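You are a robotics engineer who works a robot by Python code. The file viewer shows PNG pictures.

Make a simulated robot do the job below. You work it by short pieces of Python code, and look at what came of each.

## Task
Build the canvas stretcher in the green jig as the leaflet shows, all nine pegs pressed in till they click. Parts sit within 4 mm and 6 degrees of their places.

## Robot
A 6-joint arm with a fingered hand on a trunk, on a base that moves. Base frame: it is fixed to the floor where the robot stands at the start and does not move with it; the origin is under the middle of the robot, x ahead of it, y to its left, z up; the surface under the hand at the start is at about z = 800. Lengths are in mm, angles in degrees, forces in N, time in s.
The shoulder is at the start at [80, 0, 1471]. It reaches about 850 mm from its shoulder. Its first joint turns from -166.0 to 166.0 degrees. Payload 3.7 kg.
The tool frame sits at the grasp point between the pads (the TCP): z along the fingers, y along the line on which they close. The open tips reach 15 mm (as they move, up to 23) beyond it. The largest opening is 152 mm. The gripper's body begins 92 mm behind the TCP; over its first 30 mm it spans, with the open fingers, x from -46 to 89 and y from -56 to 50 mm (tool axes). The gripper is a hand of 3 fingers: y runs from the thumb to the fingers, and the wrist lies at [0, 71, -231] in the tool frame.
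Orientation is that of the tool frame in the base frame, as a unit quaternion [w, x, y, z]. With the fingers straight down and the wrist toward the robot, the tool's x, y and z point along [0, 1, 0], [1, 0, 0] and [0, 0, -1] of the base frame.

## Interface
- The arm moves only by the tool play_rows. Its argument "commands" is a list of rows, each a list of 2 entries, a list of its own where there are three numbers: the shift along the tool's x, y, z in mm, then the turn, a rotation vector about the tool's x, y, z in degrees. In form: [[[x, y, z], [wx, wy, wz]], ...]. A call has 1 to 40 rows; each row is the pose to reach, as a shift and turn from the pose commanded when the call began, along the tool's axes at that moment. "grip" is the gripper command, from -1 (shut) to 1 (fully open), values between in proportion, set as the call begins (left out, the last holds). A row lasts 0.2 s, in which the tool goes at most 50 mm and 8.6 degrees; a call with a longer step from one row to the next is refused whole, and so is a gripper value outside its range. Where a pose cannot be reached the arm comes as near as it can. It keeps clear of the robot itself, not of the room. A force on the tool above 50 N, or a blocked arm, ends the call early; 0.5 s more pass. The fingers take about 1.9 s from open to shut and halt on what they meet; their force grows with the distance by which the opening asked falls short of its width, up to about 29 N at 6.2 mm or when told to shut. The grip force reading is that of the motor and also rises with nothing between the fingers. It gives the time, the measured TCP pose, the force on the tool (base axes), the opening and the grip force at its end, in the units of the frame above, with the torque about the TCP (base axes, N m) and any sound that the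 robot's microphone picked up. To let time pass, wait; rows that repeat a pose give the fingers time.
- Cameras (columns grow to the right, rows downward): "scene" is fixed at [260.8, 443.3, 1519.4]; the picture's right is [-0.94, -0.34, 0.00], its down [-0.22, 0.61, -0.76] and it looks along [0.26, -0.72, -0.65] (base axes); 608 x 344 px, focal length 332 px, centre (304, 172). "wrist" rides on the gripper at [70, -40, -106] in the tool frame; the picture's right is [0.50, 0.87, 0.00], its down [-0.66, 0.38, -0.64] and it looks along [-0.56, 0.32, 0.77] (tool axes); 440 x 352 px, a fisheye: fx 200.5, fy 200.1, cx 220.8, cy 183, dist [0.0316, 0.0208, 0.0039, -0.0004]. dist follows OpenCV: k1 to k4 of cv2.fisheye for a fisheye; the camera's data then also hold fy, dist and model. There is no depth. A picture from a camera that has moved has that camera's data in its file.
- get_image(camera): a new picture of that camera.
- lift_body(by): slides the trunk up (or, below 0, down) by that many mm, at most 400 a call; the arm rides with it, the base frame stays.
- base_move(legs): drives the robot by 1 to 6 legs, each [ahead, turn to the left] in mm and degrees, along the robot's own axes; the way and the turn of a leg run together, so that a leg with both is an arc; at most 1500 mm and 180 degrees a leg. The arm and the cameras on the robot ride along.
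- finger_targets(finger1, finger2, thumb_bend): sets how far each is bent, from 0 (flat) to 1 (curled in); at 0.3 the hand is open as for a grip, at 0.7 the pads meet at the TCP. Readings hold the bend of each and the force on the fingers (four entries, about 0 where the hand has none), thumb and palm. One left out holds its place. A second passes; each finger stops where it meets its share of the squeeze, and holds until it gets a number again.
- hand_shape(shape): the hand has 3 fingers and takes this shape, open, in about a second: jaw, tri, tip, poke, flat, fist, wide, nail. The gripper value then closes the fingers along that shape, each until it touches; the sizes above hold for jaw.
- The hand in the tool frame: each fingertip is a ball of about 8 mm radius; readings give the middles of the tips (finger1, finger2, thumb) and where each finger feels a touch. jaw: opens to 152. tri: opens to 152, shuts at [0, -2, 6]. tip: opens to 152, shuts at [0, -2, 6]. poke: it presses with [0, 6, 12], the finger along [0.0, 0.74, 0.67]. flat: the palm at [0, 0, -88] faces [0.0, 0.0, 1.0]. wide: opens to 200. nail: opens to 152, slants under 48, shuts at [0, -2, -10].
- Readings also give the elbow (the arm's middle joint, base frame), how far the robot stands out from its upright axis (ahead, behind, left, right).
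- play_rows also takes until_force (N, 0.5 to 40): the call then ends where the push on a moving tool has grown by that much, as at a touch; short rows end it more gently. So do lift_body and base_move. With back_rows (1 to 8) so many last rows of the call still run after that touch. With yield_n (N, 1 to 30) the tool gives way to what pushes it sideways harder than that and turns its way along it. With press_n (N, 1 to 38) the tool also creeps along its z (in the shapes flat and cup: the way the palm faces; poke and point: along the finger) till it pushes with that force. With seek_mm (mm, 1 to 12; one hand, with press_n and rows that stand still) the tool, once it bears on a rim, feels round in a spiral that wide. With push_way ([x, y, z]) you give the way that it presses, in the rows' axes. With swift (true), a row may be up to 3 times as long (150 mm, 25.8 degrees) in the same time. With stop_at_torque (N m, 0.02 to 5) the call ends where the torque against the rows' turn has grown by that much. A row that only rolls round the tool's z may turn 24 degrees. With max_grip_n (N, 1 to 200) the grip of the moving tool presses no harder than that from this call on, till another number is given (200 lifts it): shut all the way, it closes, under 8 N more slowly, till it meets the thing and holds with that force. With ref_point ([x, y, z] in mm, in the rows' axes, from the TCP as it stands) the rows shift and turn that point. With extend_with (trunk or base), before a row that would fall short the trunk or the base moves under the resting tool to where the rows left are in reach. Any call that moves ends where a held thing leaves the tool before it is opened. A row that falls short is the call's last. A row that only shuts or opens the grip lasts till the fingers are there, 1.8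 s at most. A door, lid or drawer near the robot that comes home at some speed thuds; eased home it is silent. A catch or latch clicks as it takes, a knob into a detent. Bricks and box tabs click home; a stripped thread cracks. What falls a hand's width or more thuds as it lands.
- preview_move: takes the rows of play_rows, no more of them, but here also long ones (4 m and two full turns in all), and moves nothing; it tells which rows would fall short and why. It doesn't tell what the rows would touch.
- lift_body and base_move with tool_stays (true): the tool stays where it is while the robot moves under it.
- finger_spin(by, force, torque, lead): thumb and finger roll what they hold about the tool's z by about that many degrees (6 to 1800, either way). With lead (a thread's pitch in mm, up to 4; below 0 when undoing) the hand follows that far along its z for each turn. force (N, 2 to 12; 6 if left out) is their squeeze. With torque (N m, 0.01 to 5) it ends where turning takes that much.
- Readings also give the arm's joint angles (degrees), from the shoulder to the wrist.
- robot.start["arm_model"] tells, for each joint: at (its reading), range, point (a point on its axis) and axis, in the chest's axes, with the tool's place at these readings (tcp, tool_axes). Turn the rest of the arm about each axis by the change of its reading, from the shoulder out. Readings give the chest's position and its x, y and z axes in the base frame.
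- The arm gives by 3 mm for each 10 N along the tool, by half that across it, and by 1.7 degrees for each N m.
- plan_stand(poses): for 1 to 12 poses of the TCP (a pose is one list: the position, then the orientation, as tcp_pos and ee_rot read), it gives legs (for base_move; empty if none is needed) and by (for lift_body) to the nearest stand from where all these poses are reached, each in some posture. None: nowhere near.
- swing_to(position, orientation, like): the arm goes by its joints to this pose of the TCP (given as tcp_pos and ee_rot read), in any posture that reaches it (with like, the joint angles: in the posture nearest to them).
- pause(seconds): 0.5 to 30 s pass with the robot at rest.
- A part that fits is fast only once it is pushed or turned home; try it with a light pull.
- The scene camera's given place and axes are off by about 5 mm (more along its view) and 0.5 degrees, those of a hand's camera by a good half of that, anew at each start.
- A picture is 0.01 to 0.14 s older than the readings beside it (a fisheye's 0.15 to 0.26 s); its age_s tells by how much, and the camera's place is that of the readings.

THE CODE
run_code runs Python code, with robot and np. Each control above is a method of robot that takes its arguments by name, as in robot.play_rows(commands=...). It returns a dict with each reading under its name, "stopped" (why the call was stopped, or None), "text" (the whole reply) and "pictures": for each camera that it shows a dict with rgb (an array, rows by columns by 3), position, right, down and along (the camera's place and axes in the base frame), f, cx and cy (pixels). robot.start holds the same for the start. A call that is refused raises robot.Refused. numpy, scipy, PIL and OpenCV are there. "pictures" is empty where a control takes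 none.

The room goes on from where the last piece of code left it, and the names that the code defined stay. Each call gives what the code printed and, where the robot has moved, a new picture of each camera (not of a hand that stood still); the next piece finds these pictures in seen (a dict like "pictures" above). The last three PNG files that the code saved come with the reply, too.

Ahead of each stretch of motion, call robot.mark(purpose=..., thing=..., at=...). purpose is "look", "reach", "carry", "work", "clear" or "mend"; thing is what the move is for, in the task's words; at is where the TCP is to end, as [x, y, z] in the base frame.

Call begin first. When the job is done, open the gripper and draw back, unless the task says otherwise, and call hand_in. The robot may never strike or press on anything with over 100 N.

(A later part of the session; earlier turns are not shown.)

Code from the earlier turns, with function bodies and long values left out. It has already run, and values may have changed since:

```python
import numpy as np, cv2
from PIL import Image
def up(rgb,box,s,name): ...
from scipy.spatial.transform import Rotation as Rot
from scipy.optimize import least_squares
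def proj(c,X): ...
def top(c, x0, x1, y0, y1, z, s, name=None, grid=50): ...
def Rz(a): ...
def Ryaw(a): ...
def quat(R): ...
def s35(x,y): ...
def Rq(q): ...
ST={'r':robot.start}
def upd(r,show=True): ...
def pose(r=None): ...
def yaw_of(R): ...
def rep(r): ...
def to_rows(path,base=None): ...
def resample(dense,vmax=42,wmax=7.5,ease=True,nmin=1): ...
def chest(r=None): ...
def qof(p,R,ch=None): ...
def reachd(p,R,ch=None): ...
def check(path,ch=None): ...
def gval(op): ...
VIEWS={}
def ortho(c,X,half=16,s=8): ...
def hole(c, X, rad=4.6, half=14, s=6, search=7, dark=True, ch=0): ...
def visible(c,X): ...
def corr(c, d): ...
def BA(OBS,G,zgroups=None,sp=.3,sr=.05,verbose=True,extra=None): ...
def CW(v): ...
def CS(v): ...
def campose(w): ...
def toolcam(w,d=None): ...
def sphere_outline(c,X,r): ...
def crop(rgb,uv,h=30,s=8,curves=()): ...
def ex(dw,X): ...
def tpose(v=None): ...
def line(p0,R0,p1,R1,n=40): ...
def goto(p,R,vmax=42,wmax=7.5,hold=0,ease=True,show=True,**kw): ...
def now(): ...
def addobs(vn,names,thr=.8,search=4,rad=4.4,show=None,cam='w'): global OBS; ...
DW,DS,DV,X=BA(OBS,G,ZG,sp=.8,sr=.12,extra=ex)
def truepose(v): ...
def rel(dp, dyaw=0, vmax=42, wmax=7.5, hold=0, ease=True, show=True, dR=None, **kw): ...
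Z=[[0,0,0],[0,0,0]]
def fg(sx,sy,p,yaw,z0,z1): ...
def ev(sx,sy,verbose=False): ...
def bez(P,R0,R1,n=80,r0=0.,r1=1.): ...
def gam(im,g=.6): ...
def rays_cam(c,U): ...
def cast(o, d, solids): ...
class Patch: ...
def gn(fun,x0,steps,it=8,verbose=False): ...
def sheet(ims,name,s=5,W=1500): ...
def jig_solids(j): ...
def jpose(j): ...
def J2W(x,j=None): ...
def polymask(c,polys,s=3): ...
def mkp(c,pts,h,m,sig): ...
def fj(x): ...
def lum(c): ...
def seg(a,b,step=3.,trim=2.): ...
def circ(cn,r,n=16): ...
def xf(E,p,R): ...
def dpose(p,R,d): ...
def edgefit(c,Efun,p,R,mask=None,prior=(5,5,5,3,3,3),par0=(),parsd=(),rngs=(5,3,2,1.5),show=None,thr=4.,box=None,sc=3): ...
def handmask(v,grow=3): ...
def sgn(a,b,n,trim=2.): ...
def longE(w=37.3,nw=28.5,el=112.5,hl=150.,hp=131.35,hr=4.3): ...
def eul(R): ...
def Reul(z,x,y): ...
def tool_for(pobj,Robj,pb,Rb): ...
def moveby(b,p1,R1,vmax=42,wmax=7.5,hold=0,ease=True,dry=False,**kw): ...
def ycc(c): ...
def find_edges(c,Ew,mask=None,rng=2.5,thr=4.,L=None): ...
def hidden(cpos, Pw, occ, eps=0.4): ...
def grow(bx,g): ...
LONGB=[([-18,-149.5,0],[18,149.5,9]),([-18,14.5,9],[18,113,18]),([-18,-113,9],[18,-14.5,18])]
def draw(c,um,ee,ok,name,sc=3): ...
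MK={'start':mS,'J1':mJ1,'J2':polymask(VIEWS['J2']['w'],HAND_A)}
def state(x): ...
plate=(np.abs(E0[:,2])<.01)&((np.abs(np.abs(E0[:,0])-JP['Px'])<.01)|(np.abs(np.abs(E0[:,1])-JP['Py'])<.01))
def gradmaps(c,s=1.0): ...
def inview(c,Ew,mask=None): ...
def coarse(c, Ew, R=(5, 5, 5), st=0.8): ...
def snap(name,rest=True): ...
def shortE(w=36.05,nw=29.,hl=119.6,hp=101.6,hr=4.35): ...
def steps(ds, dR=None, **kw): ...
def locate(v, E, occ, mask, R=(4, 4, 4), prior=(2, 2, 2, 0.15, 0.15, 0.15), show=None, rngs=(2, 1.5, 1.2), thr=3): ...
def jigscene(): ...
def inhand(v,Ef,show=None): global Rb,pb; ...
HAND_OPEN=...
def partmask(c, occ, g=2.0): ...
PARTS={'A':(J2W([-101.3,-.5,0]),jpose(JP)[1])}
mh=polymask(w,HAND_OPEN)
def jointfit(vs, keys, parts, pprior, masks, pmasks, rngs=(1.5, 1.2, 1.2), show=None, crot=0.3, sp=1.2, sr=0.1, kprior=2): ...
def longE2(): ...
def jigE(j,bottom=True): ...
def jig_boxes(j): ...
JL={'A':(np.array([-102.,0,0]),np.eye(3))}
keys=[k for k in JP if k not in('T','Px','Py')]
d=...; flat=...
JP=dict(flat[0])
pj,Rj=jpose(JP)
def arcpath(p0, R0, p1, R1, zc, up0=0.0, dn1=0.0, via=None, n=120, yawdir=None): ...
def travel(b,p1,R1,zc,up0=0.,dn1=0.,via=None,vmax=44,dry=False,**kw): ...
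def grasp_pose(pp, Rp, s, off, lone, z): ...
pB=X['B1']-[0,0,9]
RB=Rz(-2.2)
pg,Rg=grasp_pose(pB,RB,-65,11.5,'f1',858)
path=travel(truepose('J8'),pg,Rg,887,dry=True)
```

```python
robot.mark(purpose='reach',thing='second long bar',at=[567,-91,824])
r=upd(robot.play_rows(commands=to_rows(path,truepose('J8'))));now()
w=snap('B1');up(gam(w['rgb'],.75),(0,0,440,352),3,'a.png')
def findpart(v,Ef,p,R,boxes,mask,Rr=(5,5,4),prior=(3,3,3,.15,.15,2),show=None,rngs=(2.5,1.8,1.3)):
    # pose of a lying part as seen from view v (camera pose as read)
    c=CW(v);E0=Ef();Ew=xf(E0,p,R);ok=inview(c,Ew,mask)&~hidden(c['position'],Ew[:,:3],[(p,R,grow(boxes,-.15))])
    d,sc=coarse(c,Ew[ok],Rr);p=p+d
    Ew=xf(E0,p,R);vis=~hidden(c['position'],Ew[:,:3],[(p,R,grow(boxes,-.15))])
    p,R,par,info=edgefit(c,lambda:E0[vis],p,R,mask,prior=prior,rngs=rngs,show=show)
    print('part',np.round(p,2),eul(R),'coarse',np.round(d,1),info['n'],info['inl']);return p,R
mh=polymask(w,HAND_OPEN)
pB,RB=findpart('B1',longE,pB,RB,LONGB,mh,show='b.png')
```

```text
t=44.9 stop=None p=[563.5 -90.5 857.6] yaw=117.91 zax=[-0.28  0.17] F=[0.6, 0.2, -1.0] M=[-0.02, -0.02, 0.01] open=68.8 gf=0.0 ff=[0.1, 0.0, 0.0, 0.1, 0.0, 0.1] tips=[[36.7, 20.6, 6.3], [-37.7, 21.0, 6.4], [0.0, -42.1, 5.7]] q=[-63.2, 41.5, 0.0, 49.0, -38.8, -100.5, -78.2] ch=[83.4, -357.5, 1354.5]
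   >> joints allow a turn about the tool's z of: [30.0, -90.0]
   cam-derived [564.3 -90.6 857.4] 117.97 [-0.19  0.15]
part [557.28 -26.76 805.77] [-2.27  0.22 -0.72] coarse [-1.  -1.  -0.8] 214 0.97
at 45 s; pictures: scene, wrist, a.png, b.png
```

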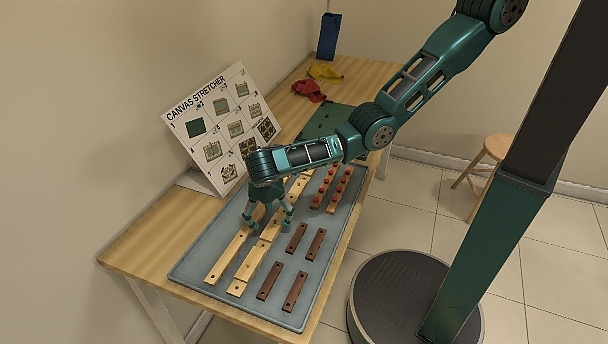

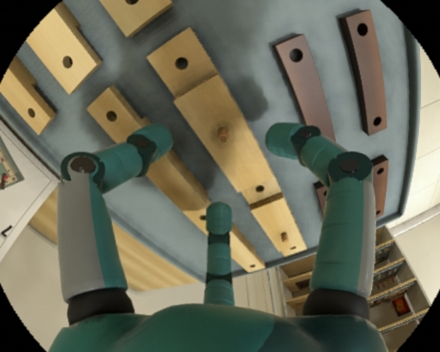

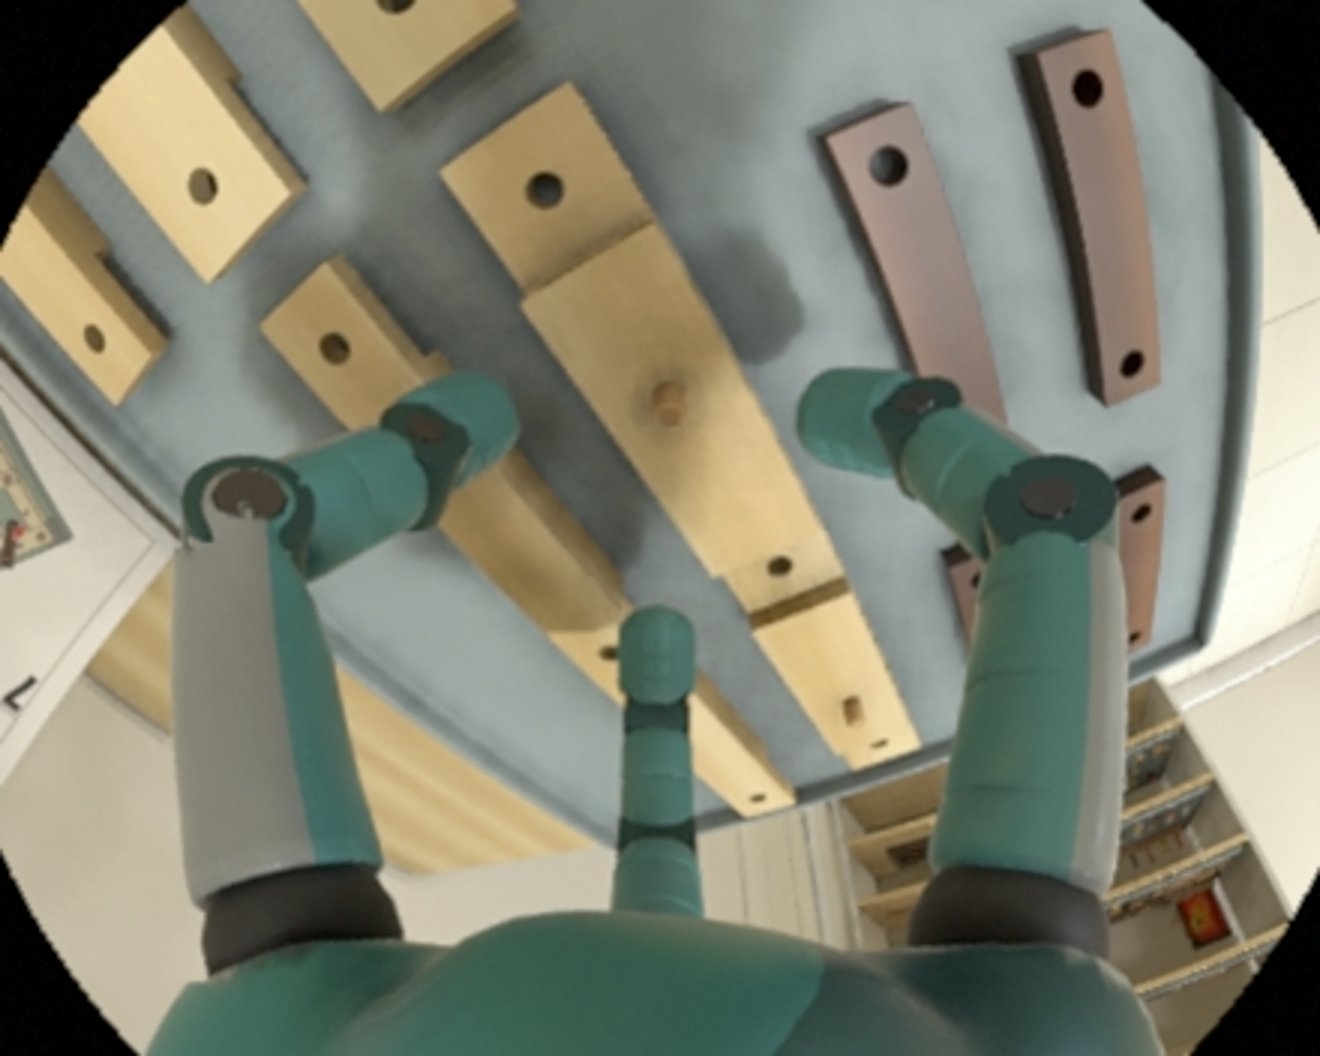

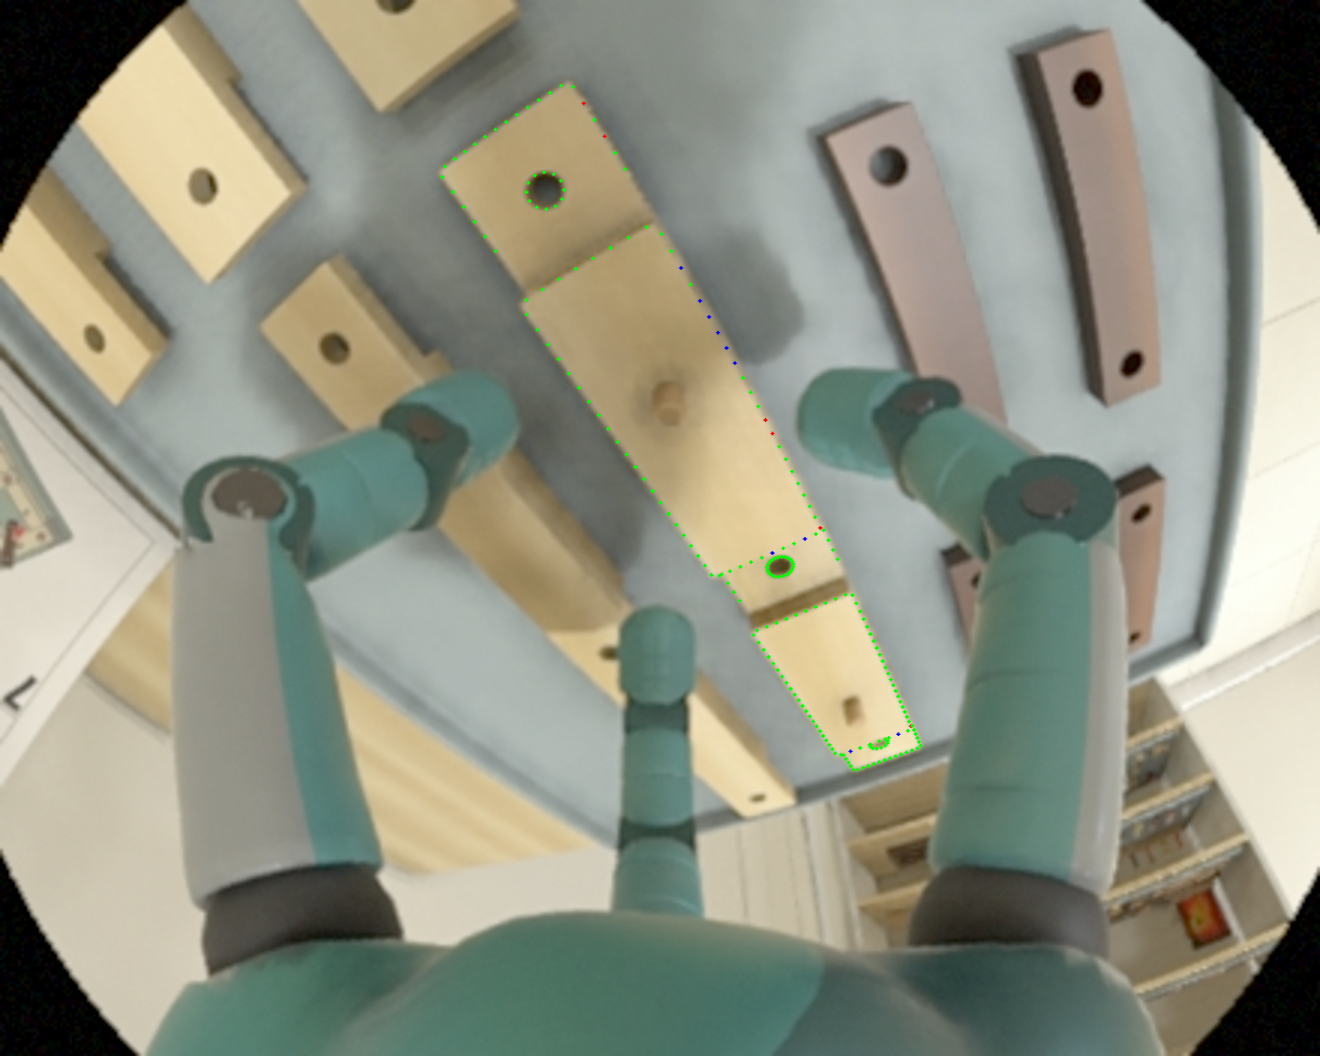

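```python
def descend(b,pg,Rg,vmax=9,f=4,**kw):
    # finish the sideways part in the first half of the way
    p0,R0=b;n=max(3,int(np.ceil(abs(pg[2]-p0[2])/vmax)));rv=Rot.from_matrix(R0.T@Rg).as_rotvec();path=[]
    for i in range(1,n+1):
        s=min(1,i/max(1,n//2));path.append((np.r_[p0[:2]+(pg-p0)[:2]*s,p0[2]+(pg[2]-p0[2])*i/n],R0@Rot.from_rotvec(rv*s).as_matrix()))
    r=upd(robot.play_rows(commands=to_rows(path,b),until_force=f,**kw));now();return r
pg,Rg=grasp_pose(pB,RB,-65,11.5,'f1',pB[2]+17.2);print(pg)
r=descend(tpose('B1'),pg,Rg,vmax=5)
if r['stopped'] is None:
    r=upd(robot.play_rows(commands=[Z,Z,Z],grip=-1,max_grip_n=12))
w=snap('B2',False);up(gam(w['rgb'],.75),(0,0,440,352),3,'a.png')
pt,Rt=tpose('B2');pb=Rt.T@(pB-pt);Rb=Rt.T@RB
def inhand(v,Ef,boxes=None,show=None,Rr=(3,3,2),prior=(5,5,5,3,3,3)):
    global pb,Rb
    c=toolcam(VIEWS[v]['w']);m=handmask(v);E0=Ef()
    if boxes is not None: E0=E0[~hidden(c['position'],xf(E0,pb,Rb)[:,:3],[(pb,Rb,grow(boxes,-.15))])]
    best=None
    for a in(-3,-1.5,0,1.5,3):
        R_=Rb@Rz(a);Ew=xf(E0,pb,R_);ok=inview(c,Ew,m);d,sc=coarse(c,Ew[ok],Rr,1.)
        if best is None or sc>best[0]: best=(sc,pb+d,R_)
    pb,Rb,par,info=edgefit(c,lambda:E0,best[1],best[2],m,prior=prior,rngs=(3,2,1.5,1.3),show=show);print('in hand',np.round(pb,2),eul(Ryaw(0)@Rb),info['n'],info['inl'])
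print(np.round(pb,2));inhand('B2',longE,LONGB,show='b.png')
```

```text
[566.1947244  -92.16329381 822.96673297]
t=47.2 stop=None p=[565.6 -91.1 823.7] yaw=117.88 zax=[-0.28  0.17] F=[0.2, -0.2, -0.7] M=[0.01, 0.0, 0.0] open=68.8 gf=0.0 ff=[0.1, 0.0, 0.1, 0.0, 0.0, 0.1] tips=[[36.7, 20.6, 6.3], [-37.7, 21.0, 6.4], [0.0, -42.1, 5.7]] q=[-63.1, 44.2, 0.0, 36.1, -38.1, -92.4, -71.8] ch=[83.4, -357.3, 1354.5]
   >> joints allow a turn about the tool's z of: [10.0, -90.0]
   cam-derived [565.5 -89.5 823.9] 118.04 [-0.14  0.24]
t=49.1 stop=None p=[565.9 -91.1 824.1] yaw=117.88 zax=[-0.28  0.17] F=[0.1, 0.7, 0.8] M=[0.01, 0.0, -0.01] open=41.7 gf=0.1 ff=[1.4, 1.9, 0.0, 0.1, 0.1, 0.0] tips=[[33.1, 19.2, 6.2], [-20.8, 12.4, 7.1], [-0.4, -28.9, 5.6]] q=[-63.1, 44.2, 0.0, 36.2, -38.1, -92.4, -71.9] ch=[83.5, -357.5, 1354.5]
   >> mean force: [0.12, -0.09, 0.27]
   >> touch: [[27.3, 15.0, 6.7], [-15.0, 16.0, 7.9], -]
   >> joints allow a turn about the tool's z of: [10.0, -90.0]
[-21.92  59.29  18.76]
in hand [-21.99  60.39  18.05] [-120.72    0.12   -0.58] 193 0.92
at 49 s; pictures: scene, wrist, a.png, b.png
```

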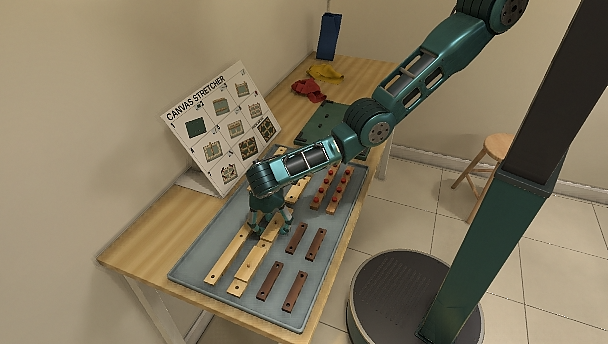

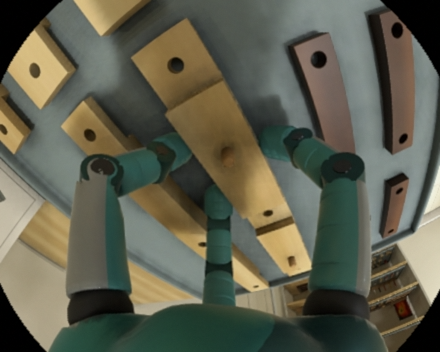

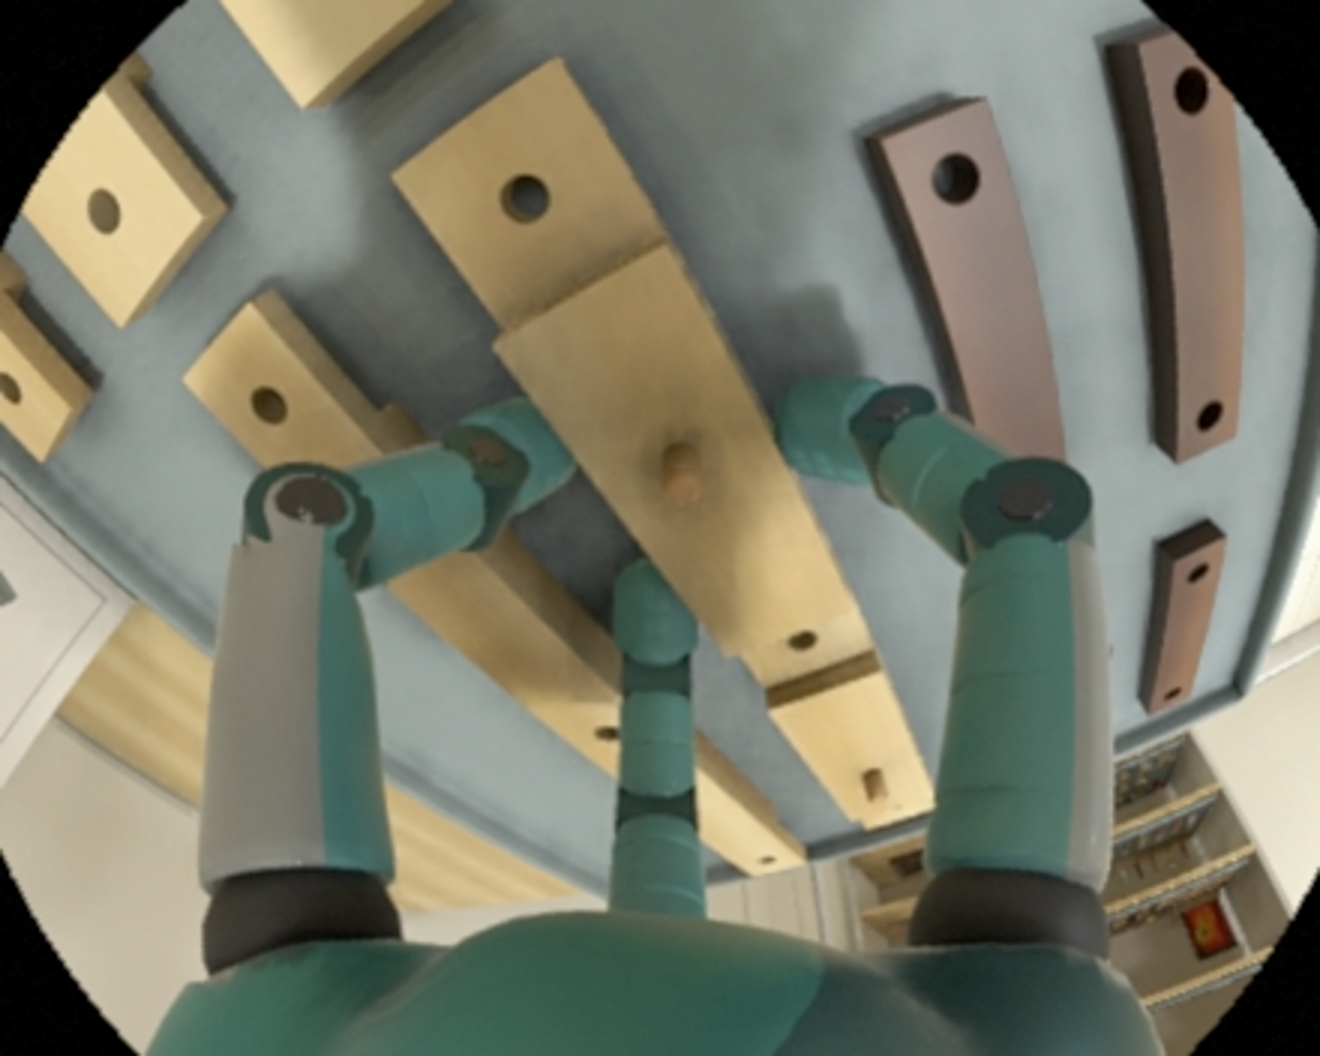

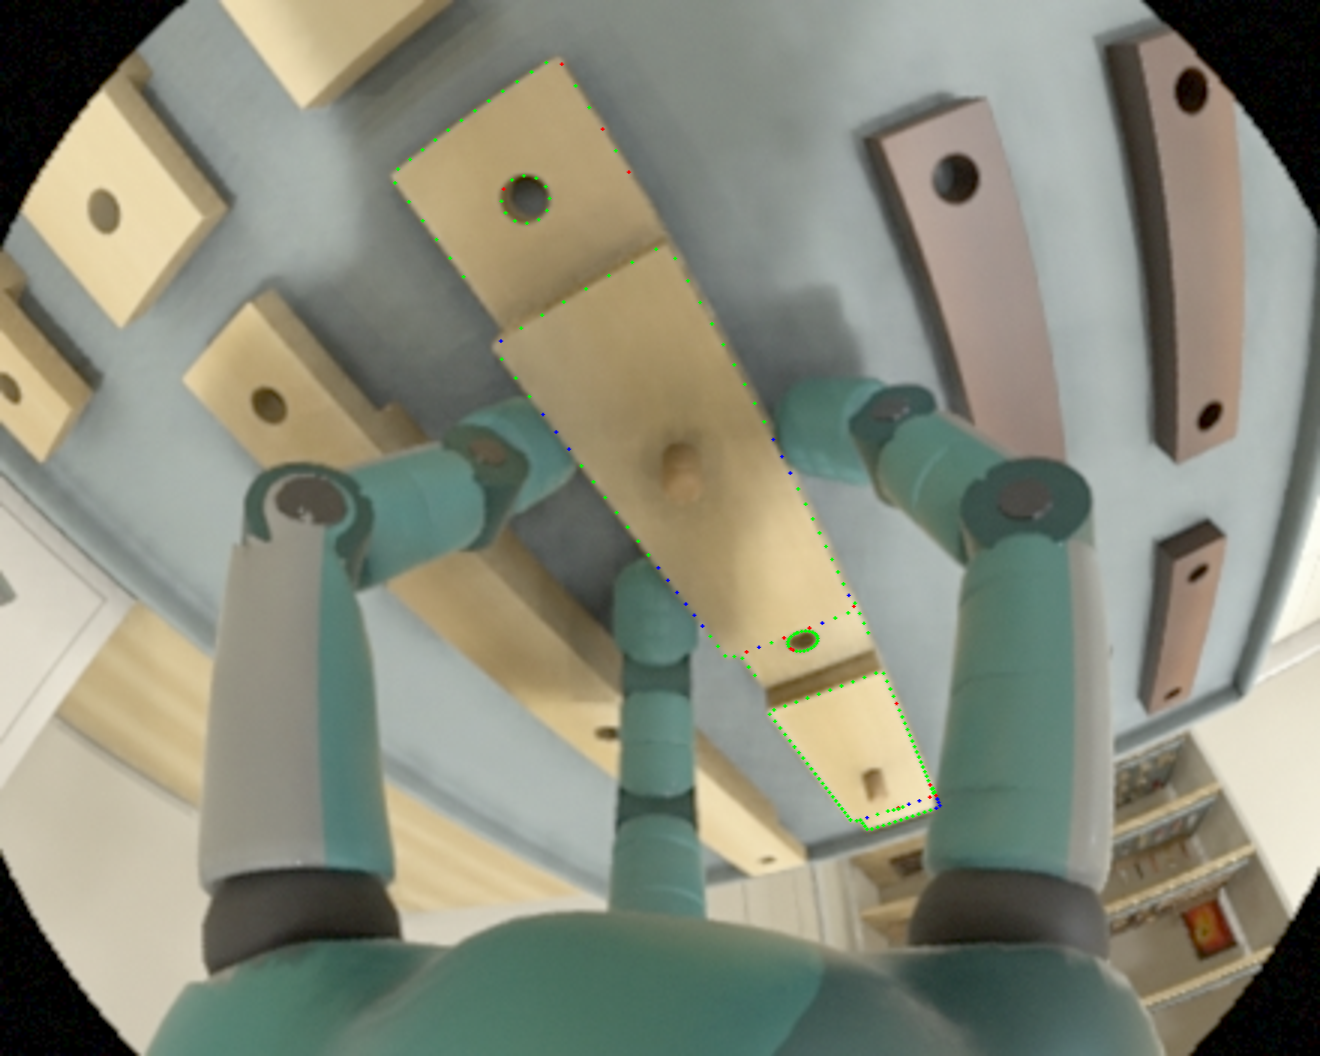

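```python
r=upd(robot.pause(seconds=1.0))
w=snap('B3',False);inhand('B3',longE,LONGB)
```

```text
t=52.4 stop=None p=[565.7 -91.2 823.7] yaw=117.91 zax=[-0.28  0.17] F=[0.2, 0.3, -0.5] M=[0.0, -0.03, 0.03] open=34.7 gf=12.4 ff=[12.9, 12.7, 0.0, 0.0, 0.0, 0.0] tips=[[38.8, 22.5, 5.2], [-4.7, 3.2, 5.7], [0.1, -15.2, 1.3]] q=[-63.1, 44.1, 0.0, 36.2, -38.1, -92.4, -71.9] ch=[83.5, -357.4, 1354.5]
   >> mean force: [-0.21, 0.12, -0.27]
   >> touch: [[33.4, 18.7, 5.7], [-0.3, 6.5, 8.4], -]
in hand [-15.14  58.95  16.26] [-123.8    -0.03   -3.29] 197 0.97
at 53 s; pictures: scene, wrist
```

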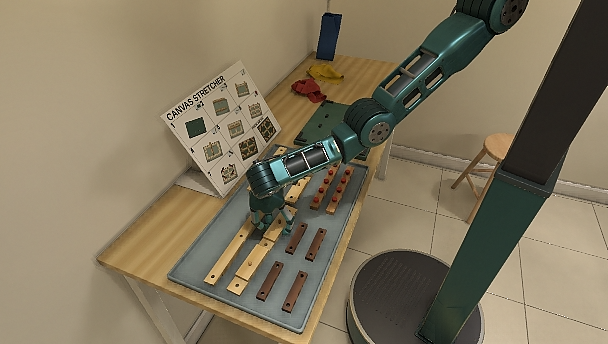

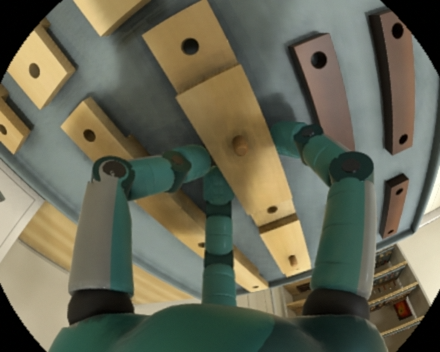

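```python
robot.mark(purpose='mend',thing='second long bar',at=[566,-91,824])
r=upd(robot.finger_targets(finger2=0.595,thumb_bend=0.595));print(r['bend'])
r=upd(robot.finger_targets(finger1=0.66));print(r['bend'])
w=snap('B4');rep(ST['r'])
pb=np.array([-21.9,60.2,17.5]);Rb=tpose('B4')[1].T@RB
inhand('B4',longE,LONGB,show='b.png',Rr=(5,5,2))
```

```text
t=54.0 stop=None p=[565.7 -91.1 824. ] yaw=117.91 zax=[-0.28  0.17] F=[0.2, 0.5, -0.2] M=[0.01, -0.04, -0.02] open=49.4 gf=0.3 ff=[0.2, 0.0, 0.0, 0.0, 0.0, 0.0] tips=[[39.1, 23.4, 7.1], [-15.2, 9.1, 5.1], [-0.8, -28.4, 7.4]] q=[-63.1, 44.2, 0.0, 36.2, -38.1, -92.4, -71.9] ch=[83.4, -357.4, 1354.5]
   >> mean force: [-0.12, 0.0, -0.03]
[0.51, 0.65, 0.6]
t=55.0 stop=None p=[563.8 -92.  825.7] yaw=118.02 zax=[-0.5   0.11] F=[-1.0, -1.1, 4.1] M=[0.0, 0.2, 0.02] open=44.8 gf=2.6 ff=[4.5, 0.1, 0.1, 0.0, 0.0, 0.0] tips=[[34.7, 19.2, 10.8], [-25.0, 13.4, 6.4], [-0.8, -28.4, 7.4]] q=[-63.1, 44.3, 0.0, 36.2, -37.9, -92.6, -72.2] ch=[82.4, -358.3, 1353.0]
   >> mean force: [-0.71, 0.04, 1.53]
   >> touch: [[34.2, 19.6, 19.8], -, -]
[0.53, 0.59, 0.6]
t=55.5 stop=None p=[564.  -90.9 825.9] yaw=118.02 zax=[-0.53  0.22] F=[-1.0, 0.5, 4.3] M=[0.01, 0.17, -0.03] open=44.3 gf=2.4 ff=[4.1, 0.0, 0.0, 0.1, 0.1, 0.1] tips=[[34.7, 19.2, 10.8], [-25.0, 13.4, 6.4], [-0.8, -28.4, 7.4]] q=[-63.0, 44.5, 0.0, 36.0, -37.9, -92.5, -72.3] ch=[82.3, -358.2, 1352.9]
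   >> mean force: [-1.97, 0.22, 4.31]
   >> touch: [[35.2, 19.4, 18.9], -, -]
in hand [-19.38  58.28  19.96] [-120.77    0.1    -1.24] 189 0.92
at 56 s; pictures: scene, wrist, b.png
```

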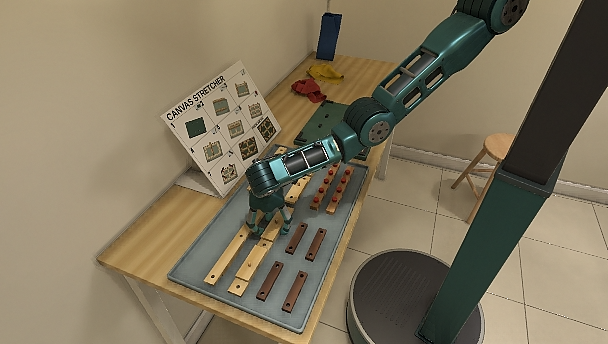

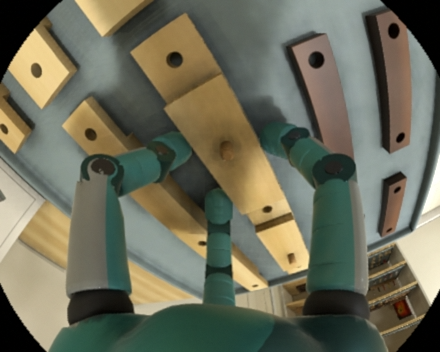

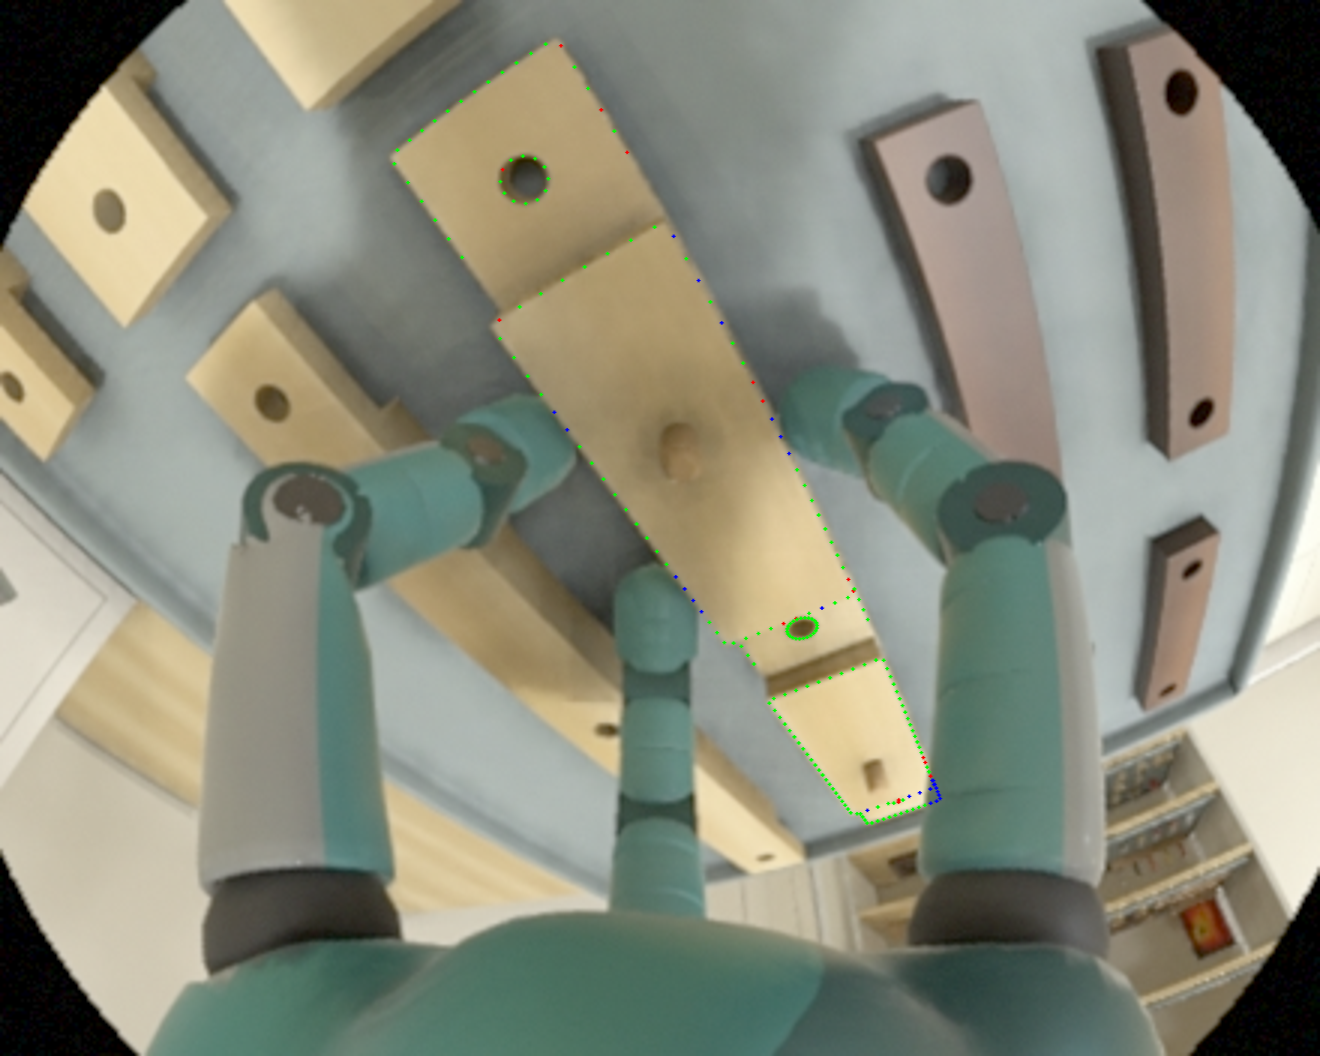

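```python
r=upd(robot.play_rows(commands=[Z,Z],grip=gval(66),max_grip_n=18))
r=upd(robot.play_rows(commands=[Z,Z,Z,Z],grip=gval(36)))
w=snap('B5');rep(ST['r']);print(ST['r']['bend'])
inhand('B5',longE,LONGB,show='b.png',Rr=(4,4,3))
```

```text
t=56.5 stop=None p=[566.3 -91.4 823.1] yaw=118.13 zax=[ 0.28 -0.17] F=[-0.1, 0.0, 1.0] M=[0.01, 0.0, 0.02] open=65.8 gf=0.0 ff=[0.0, 0.1, 0.0, 0.0, 0.0, 0.0] tips=[[35.1, 21.0, 6.5], [-36.3, 21.0, 5.6], [-0.3, -41.1, 5.8]] q=[-63.2, 44.3, 0.0, 35.7, -38.5, -92.2, -71.6] ch=[84.3, -357.0, 1353.6]
   >> mean force: [-0.25, -0.02, 1.07]
   >> joints allow a turn about the tool's z of: [10.0, -90.0]
t=58.1 stop=None p=[566.2 -91.4 822.9] yaw=118.13 zax=[ 0.17 -0.19] F=[-0.4, -0.7, 0.5] M=[-0.01, 0.01, 0.01] open=41.7 gf=18.6 ff=[21.4, 12.3, 0.1, 0.0, 9.2, 0.1] tips=[[32.6, 17.5, 6.3], [-16.4, 9.2, 3.1], [0.2, -18.5, 2.4]] q=[-63.2, 44.3, 0.0, 35.7, -38.4, -92.2, -71.5] ch=[84.3, -357.0, 1353.6]
   >> mean force: [-0.01, 0.04, 0.05]
   >> touch: [[28.3, 16.0, 5.5], [-11.0, 11.2, 6.7], [4.8, -16.8, 3.2]]
   >> joints allow a turn about the tool's z of: [10.0, -90.0]
t=58.6 stop=None p=[566.2 -91.4 822.9] yaw=118.13 zax=[ 0.17 -0.19] F=[-0.5, 0.2, -1.7] M=[0.0, 0.01, -0.01] open=41.7 gf=17.8 ff=[21.4, 12.1, 0.1, 0.1, 9.3, 0.1] tips=[[32.6, 17.5, 6.3], [-16.4, 9.2, 3.1], [0.2, -18.5, 2.4]] q=[-63.2, 44.3, 0.0, 35.7, -38.4, -92.2, -71.5] ch=[84.3, -357.0, 1353.6]
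   >> mean force: [0.48, 0.28, -0.07]
   >> touch: [[28.2, 16.1, 6.2], [-10.8, 12.4, 6.8], [5.0, -16.4, 3.3]]
[0.55, 0.66, 0.61]
in hand [-17.86  59.68  16.01] [-118.79    0.36   -4.05] 179 0.94
at 59 s; pictures: scene, wrist, b.png
```

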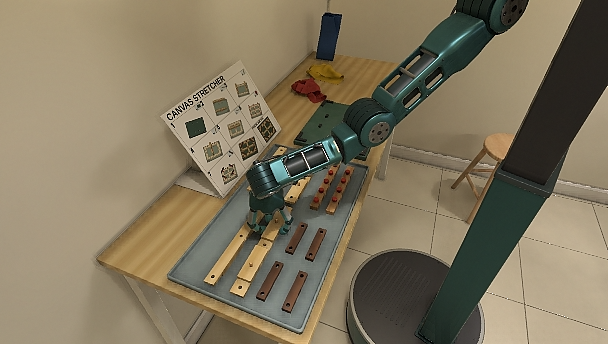

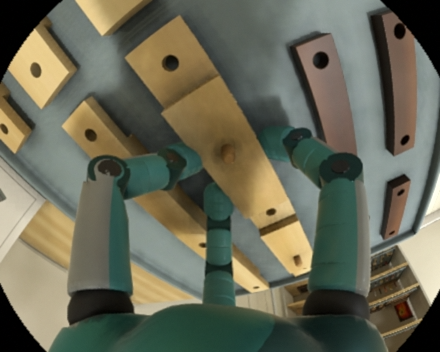

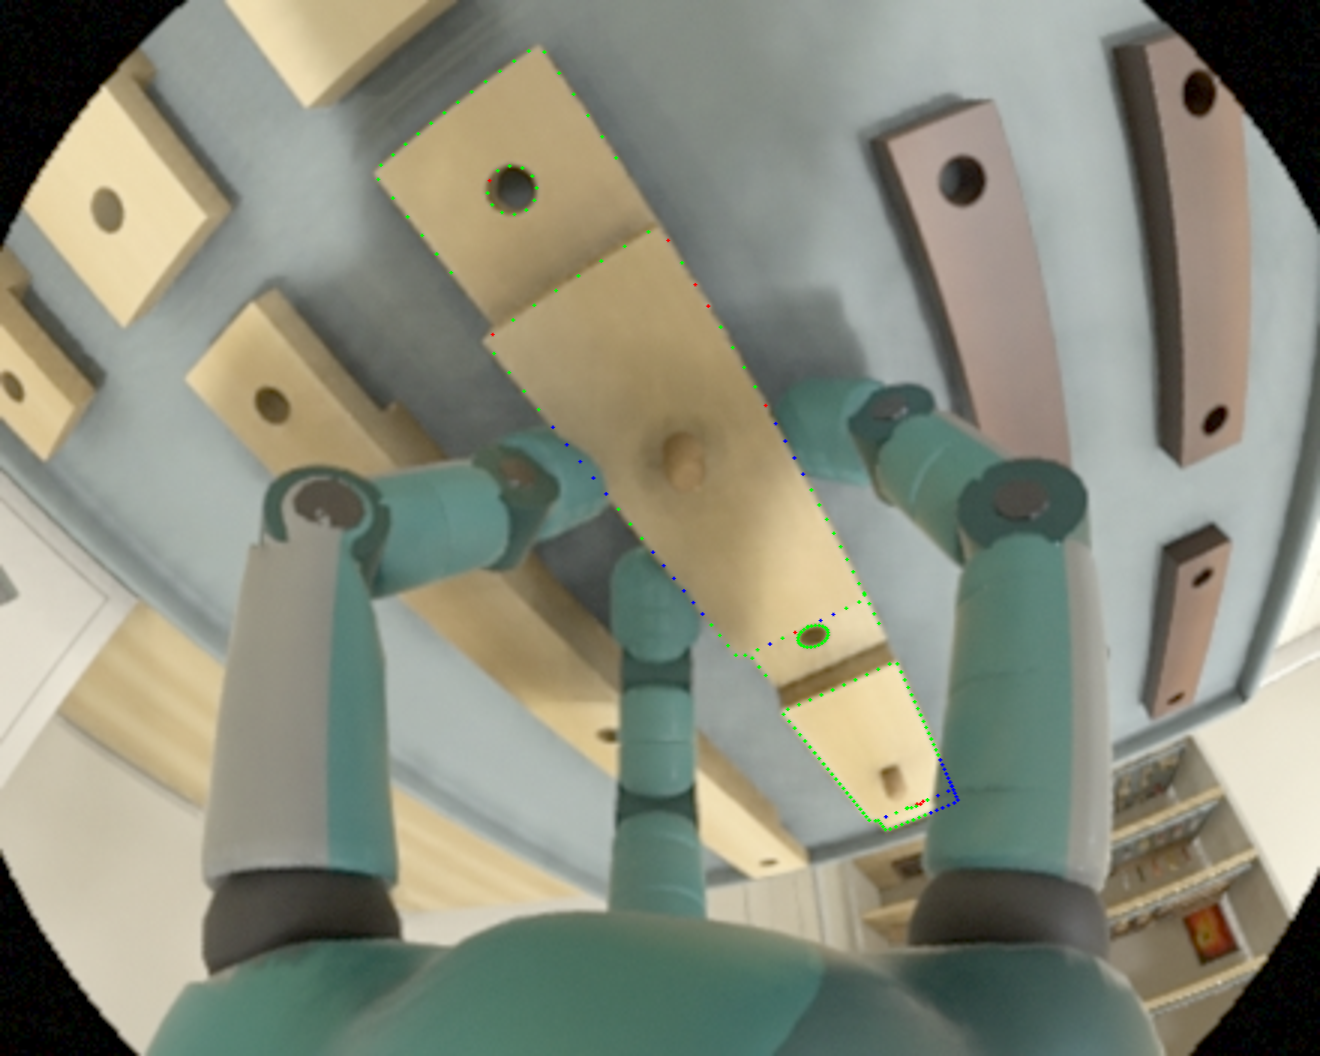

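```python
p1,R1=tool_for(J2W([102.1,0,18]),Rj@Reul(0,0,-1.0),pb,Rb);print(p1,yaw_of(R1),np.degrees(R1[:2,2]),qof(p1,R1),reachd(p1-[0,0,20],R1))
b=tpose('B5');path=travel(b,p1,R1,886,up0=18,dn1=0,dry=True,vmax=42)
print([np.round(q[0]).astype(int).tolist() for q in path])
```

```text
[ 625.24322483 -725.08971809  855.03617682] 116.23886939324635 [-3.06194863 -0.22655235] [  12.25134916   45.13076426    0.           41.34544817  -26.05074795  -56.01167695 -140.26884735] 598.9342392000232
rows 19 min joint margin 8.0 max reach 589.6
every row is in reach
fingertips at the last pose, as now bent (base frame): [[588.0, -724.0, 850.0], [635.0, -711.0, 851.0], [633.0, -743.0, 852.0]]
[[565, -90, 838], [566, -97, 864], [569, -131, 885], [573, -171, 886], [577, -212, 886], [581, -252, 886], [585, -293, 886], [588, -334, 886], [592, -374, 886], [596, -415, 886], [600, -455, 886], [604, -496, 886], [607, -536, 886], [611, -577, 886], [615, -617, 886], [619, -658, 886], [623, -698, 882], [625, -720, 868], [625, -725, 855]]
at 59 s; pictures: scene, wrist
```

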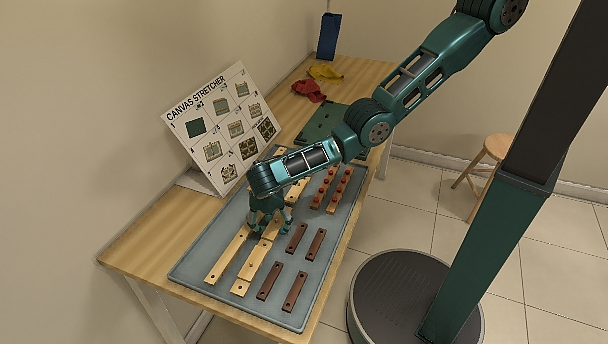

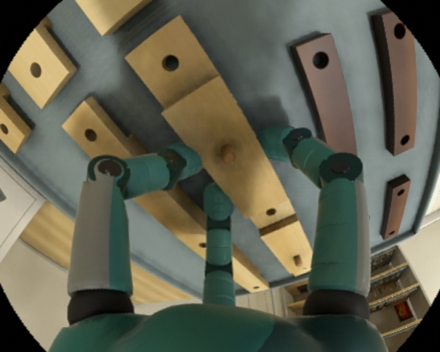

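```python
robot.mark(purpose='carry',thing='second long bar',at=[625,-725,838])
r=upd(robot.play_rows(commands=to_rows(path,b)));now()
w=snap('B6');up(gam(w['rgb'],.75),(0,0,440,352),3,'a.png')
inhand('B6',longE,LONGB)
def fingermask(v,g=3.):
    # fingers and palm by colour, plus the fixed upper parts
    m=handmask(v,2)
    return m&polymask(VIEWS[v]['w'],[[(175,900),(175,520),(240,450),(330,450),(385,560),(405,880),(405,1056),(175,1056)],[(605,640),(710,640),(712,1056),(602,1056)],[(915,900),(940,560),(960,450),(1060,450),(1125,470),(1135,900)]])
def scene(names):
    # edges and occluders of the jig and the parts placed in it
    E=[xf(jigE(JP),*jpose(JP))]+[xf(MODEL[k][0](),*PARTS[k]) for k in names]
    return np.vstack(E),[(*jpose(JP),grow(jig_boxes(JP),-.1))]+[(*PARTS[k],grow(MODEL[k][1],-.15)) for k in names]
MODEL={'A':(longE,LONGB),'B':(longE,LONGB)}
def measure(v,names,held,show='b.png',R=(4,4,4)):
    m=fingermask(v)
    if held: m=m&partmask(toolcam(VIEWS[v]['w']),[(pb,Rb,held)],1.2)
    MK[v]=m;pt,Rt=locate(v,*scene(names),m,R=R,show=show,prior=(2,2,2,.25,.25,.25))
    if held:
        a,B_=Rj.T@(pt+Rt@pb-pj),Rj.T@Rt@Rb;print('part in jig',np.round(a,2),eul(B_))
    return pt,Rt
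pt,Rt=measure('B6',['A'],LONGB)
```

```text
t=62.9 stop=None p=[ 625.3 -727.8  856.1] yaw=116.35 zax=[-2.98 -0.35] F=[-0.4, -0.3, -0.7] M=[-0.08, -0.01, 0.0] open=40.9 gf=18.5 ff=[20.8, 11.4, 0.0, 0.0, 9.6, 0.1] tips=[[31.6, 18.5, 6.0], [-15.6, 9.0, 1.0], [0.3, -17.9, 2.2]] q=[12.5, 45.3, 0.0, 41.3, -25.9, -55.8, -140.6] ch=[84.4, -357.2, 1353.6]
   >> touch: [[28.2, 16.0, 6.4], [-11.2, 12.3, 6.5], [4.1, -15.9, 2.6]]
   >> joints allow a turn about the tool's z of: [20.0, -20.0]
   cam-derived [ 625.7 -726.6  855.8] 116.33 [-2.87 -0.25]
in hand [-17.45  59.04  18.54] [-118.09   -1.06   -5.85] 169 0.72
B6 located [ 625.1 -727.3  854.3] 116.22 [-3.18 -0.1 ] d [-1.78 -2.51  0.17  0.    0.27  0.2 ] n 228 inl 0.61
part in jig [101.88  -2.96  14.91] [ 0.76 -1.26 -2.67]
at 63 s; pictures: scene, wrist, a.png, b.png
```

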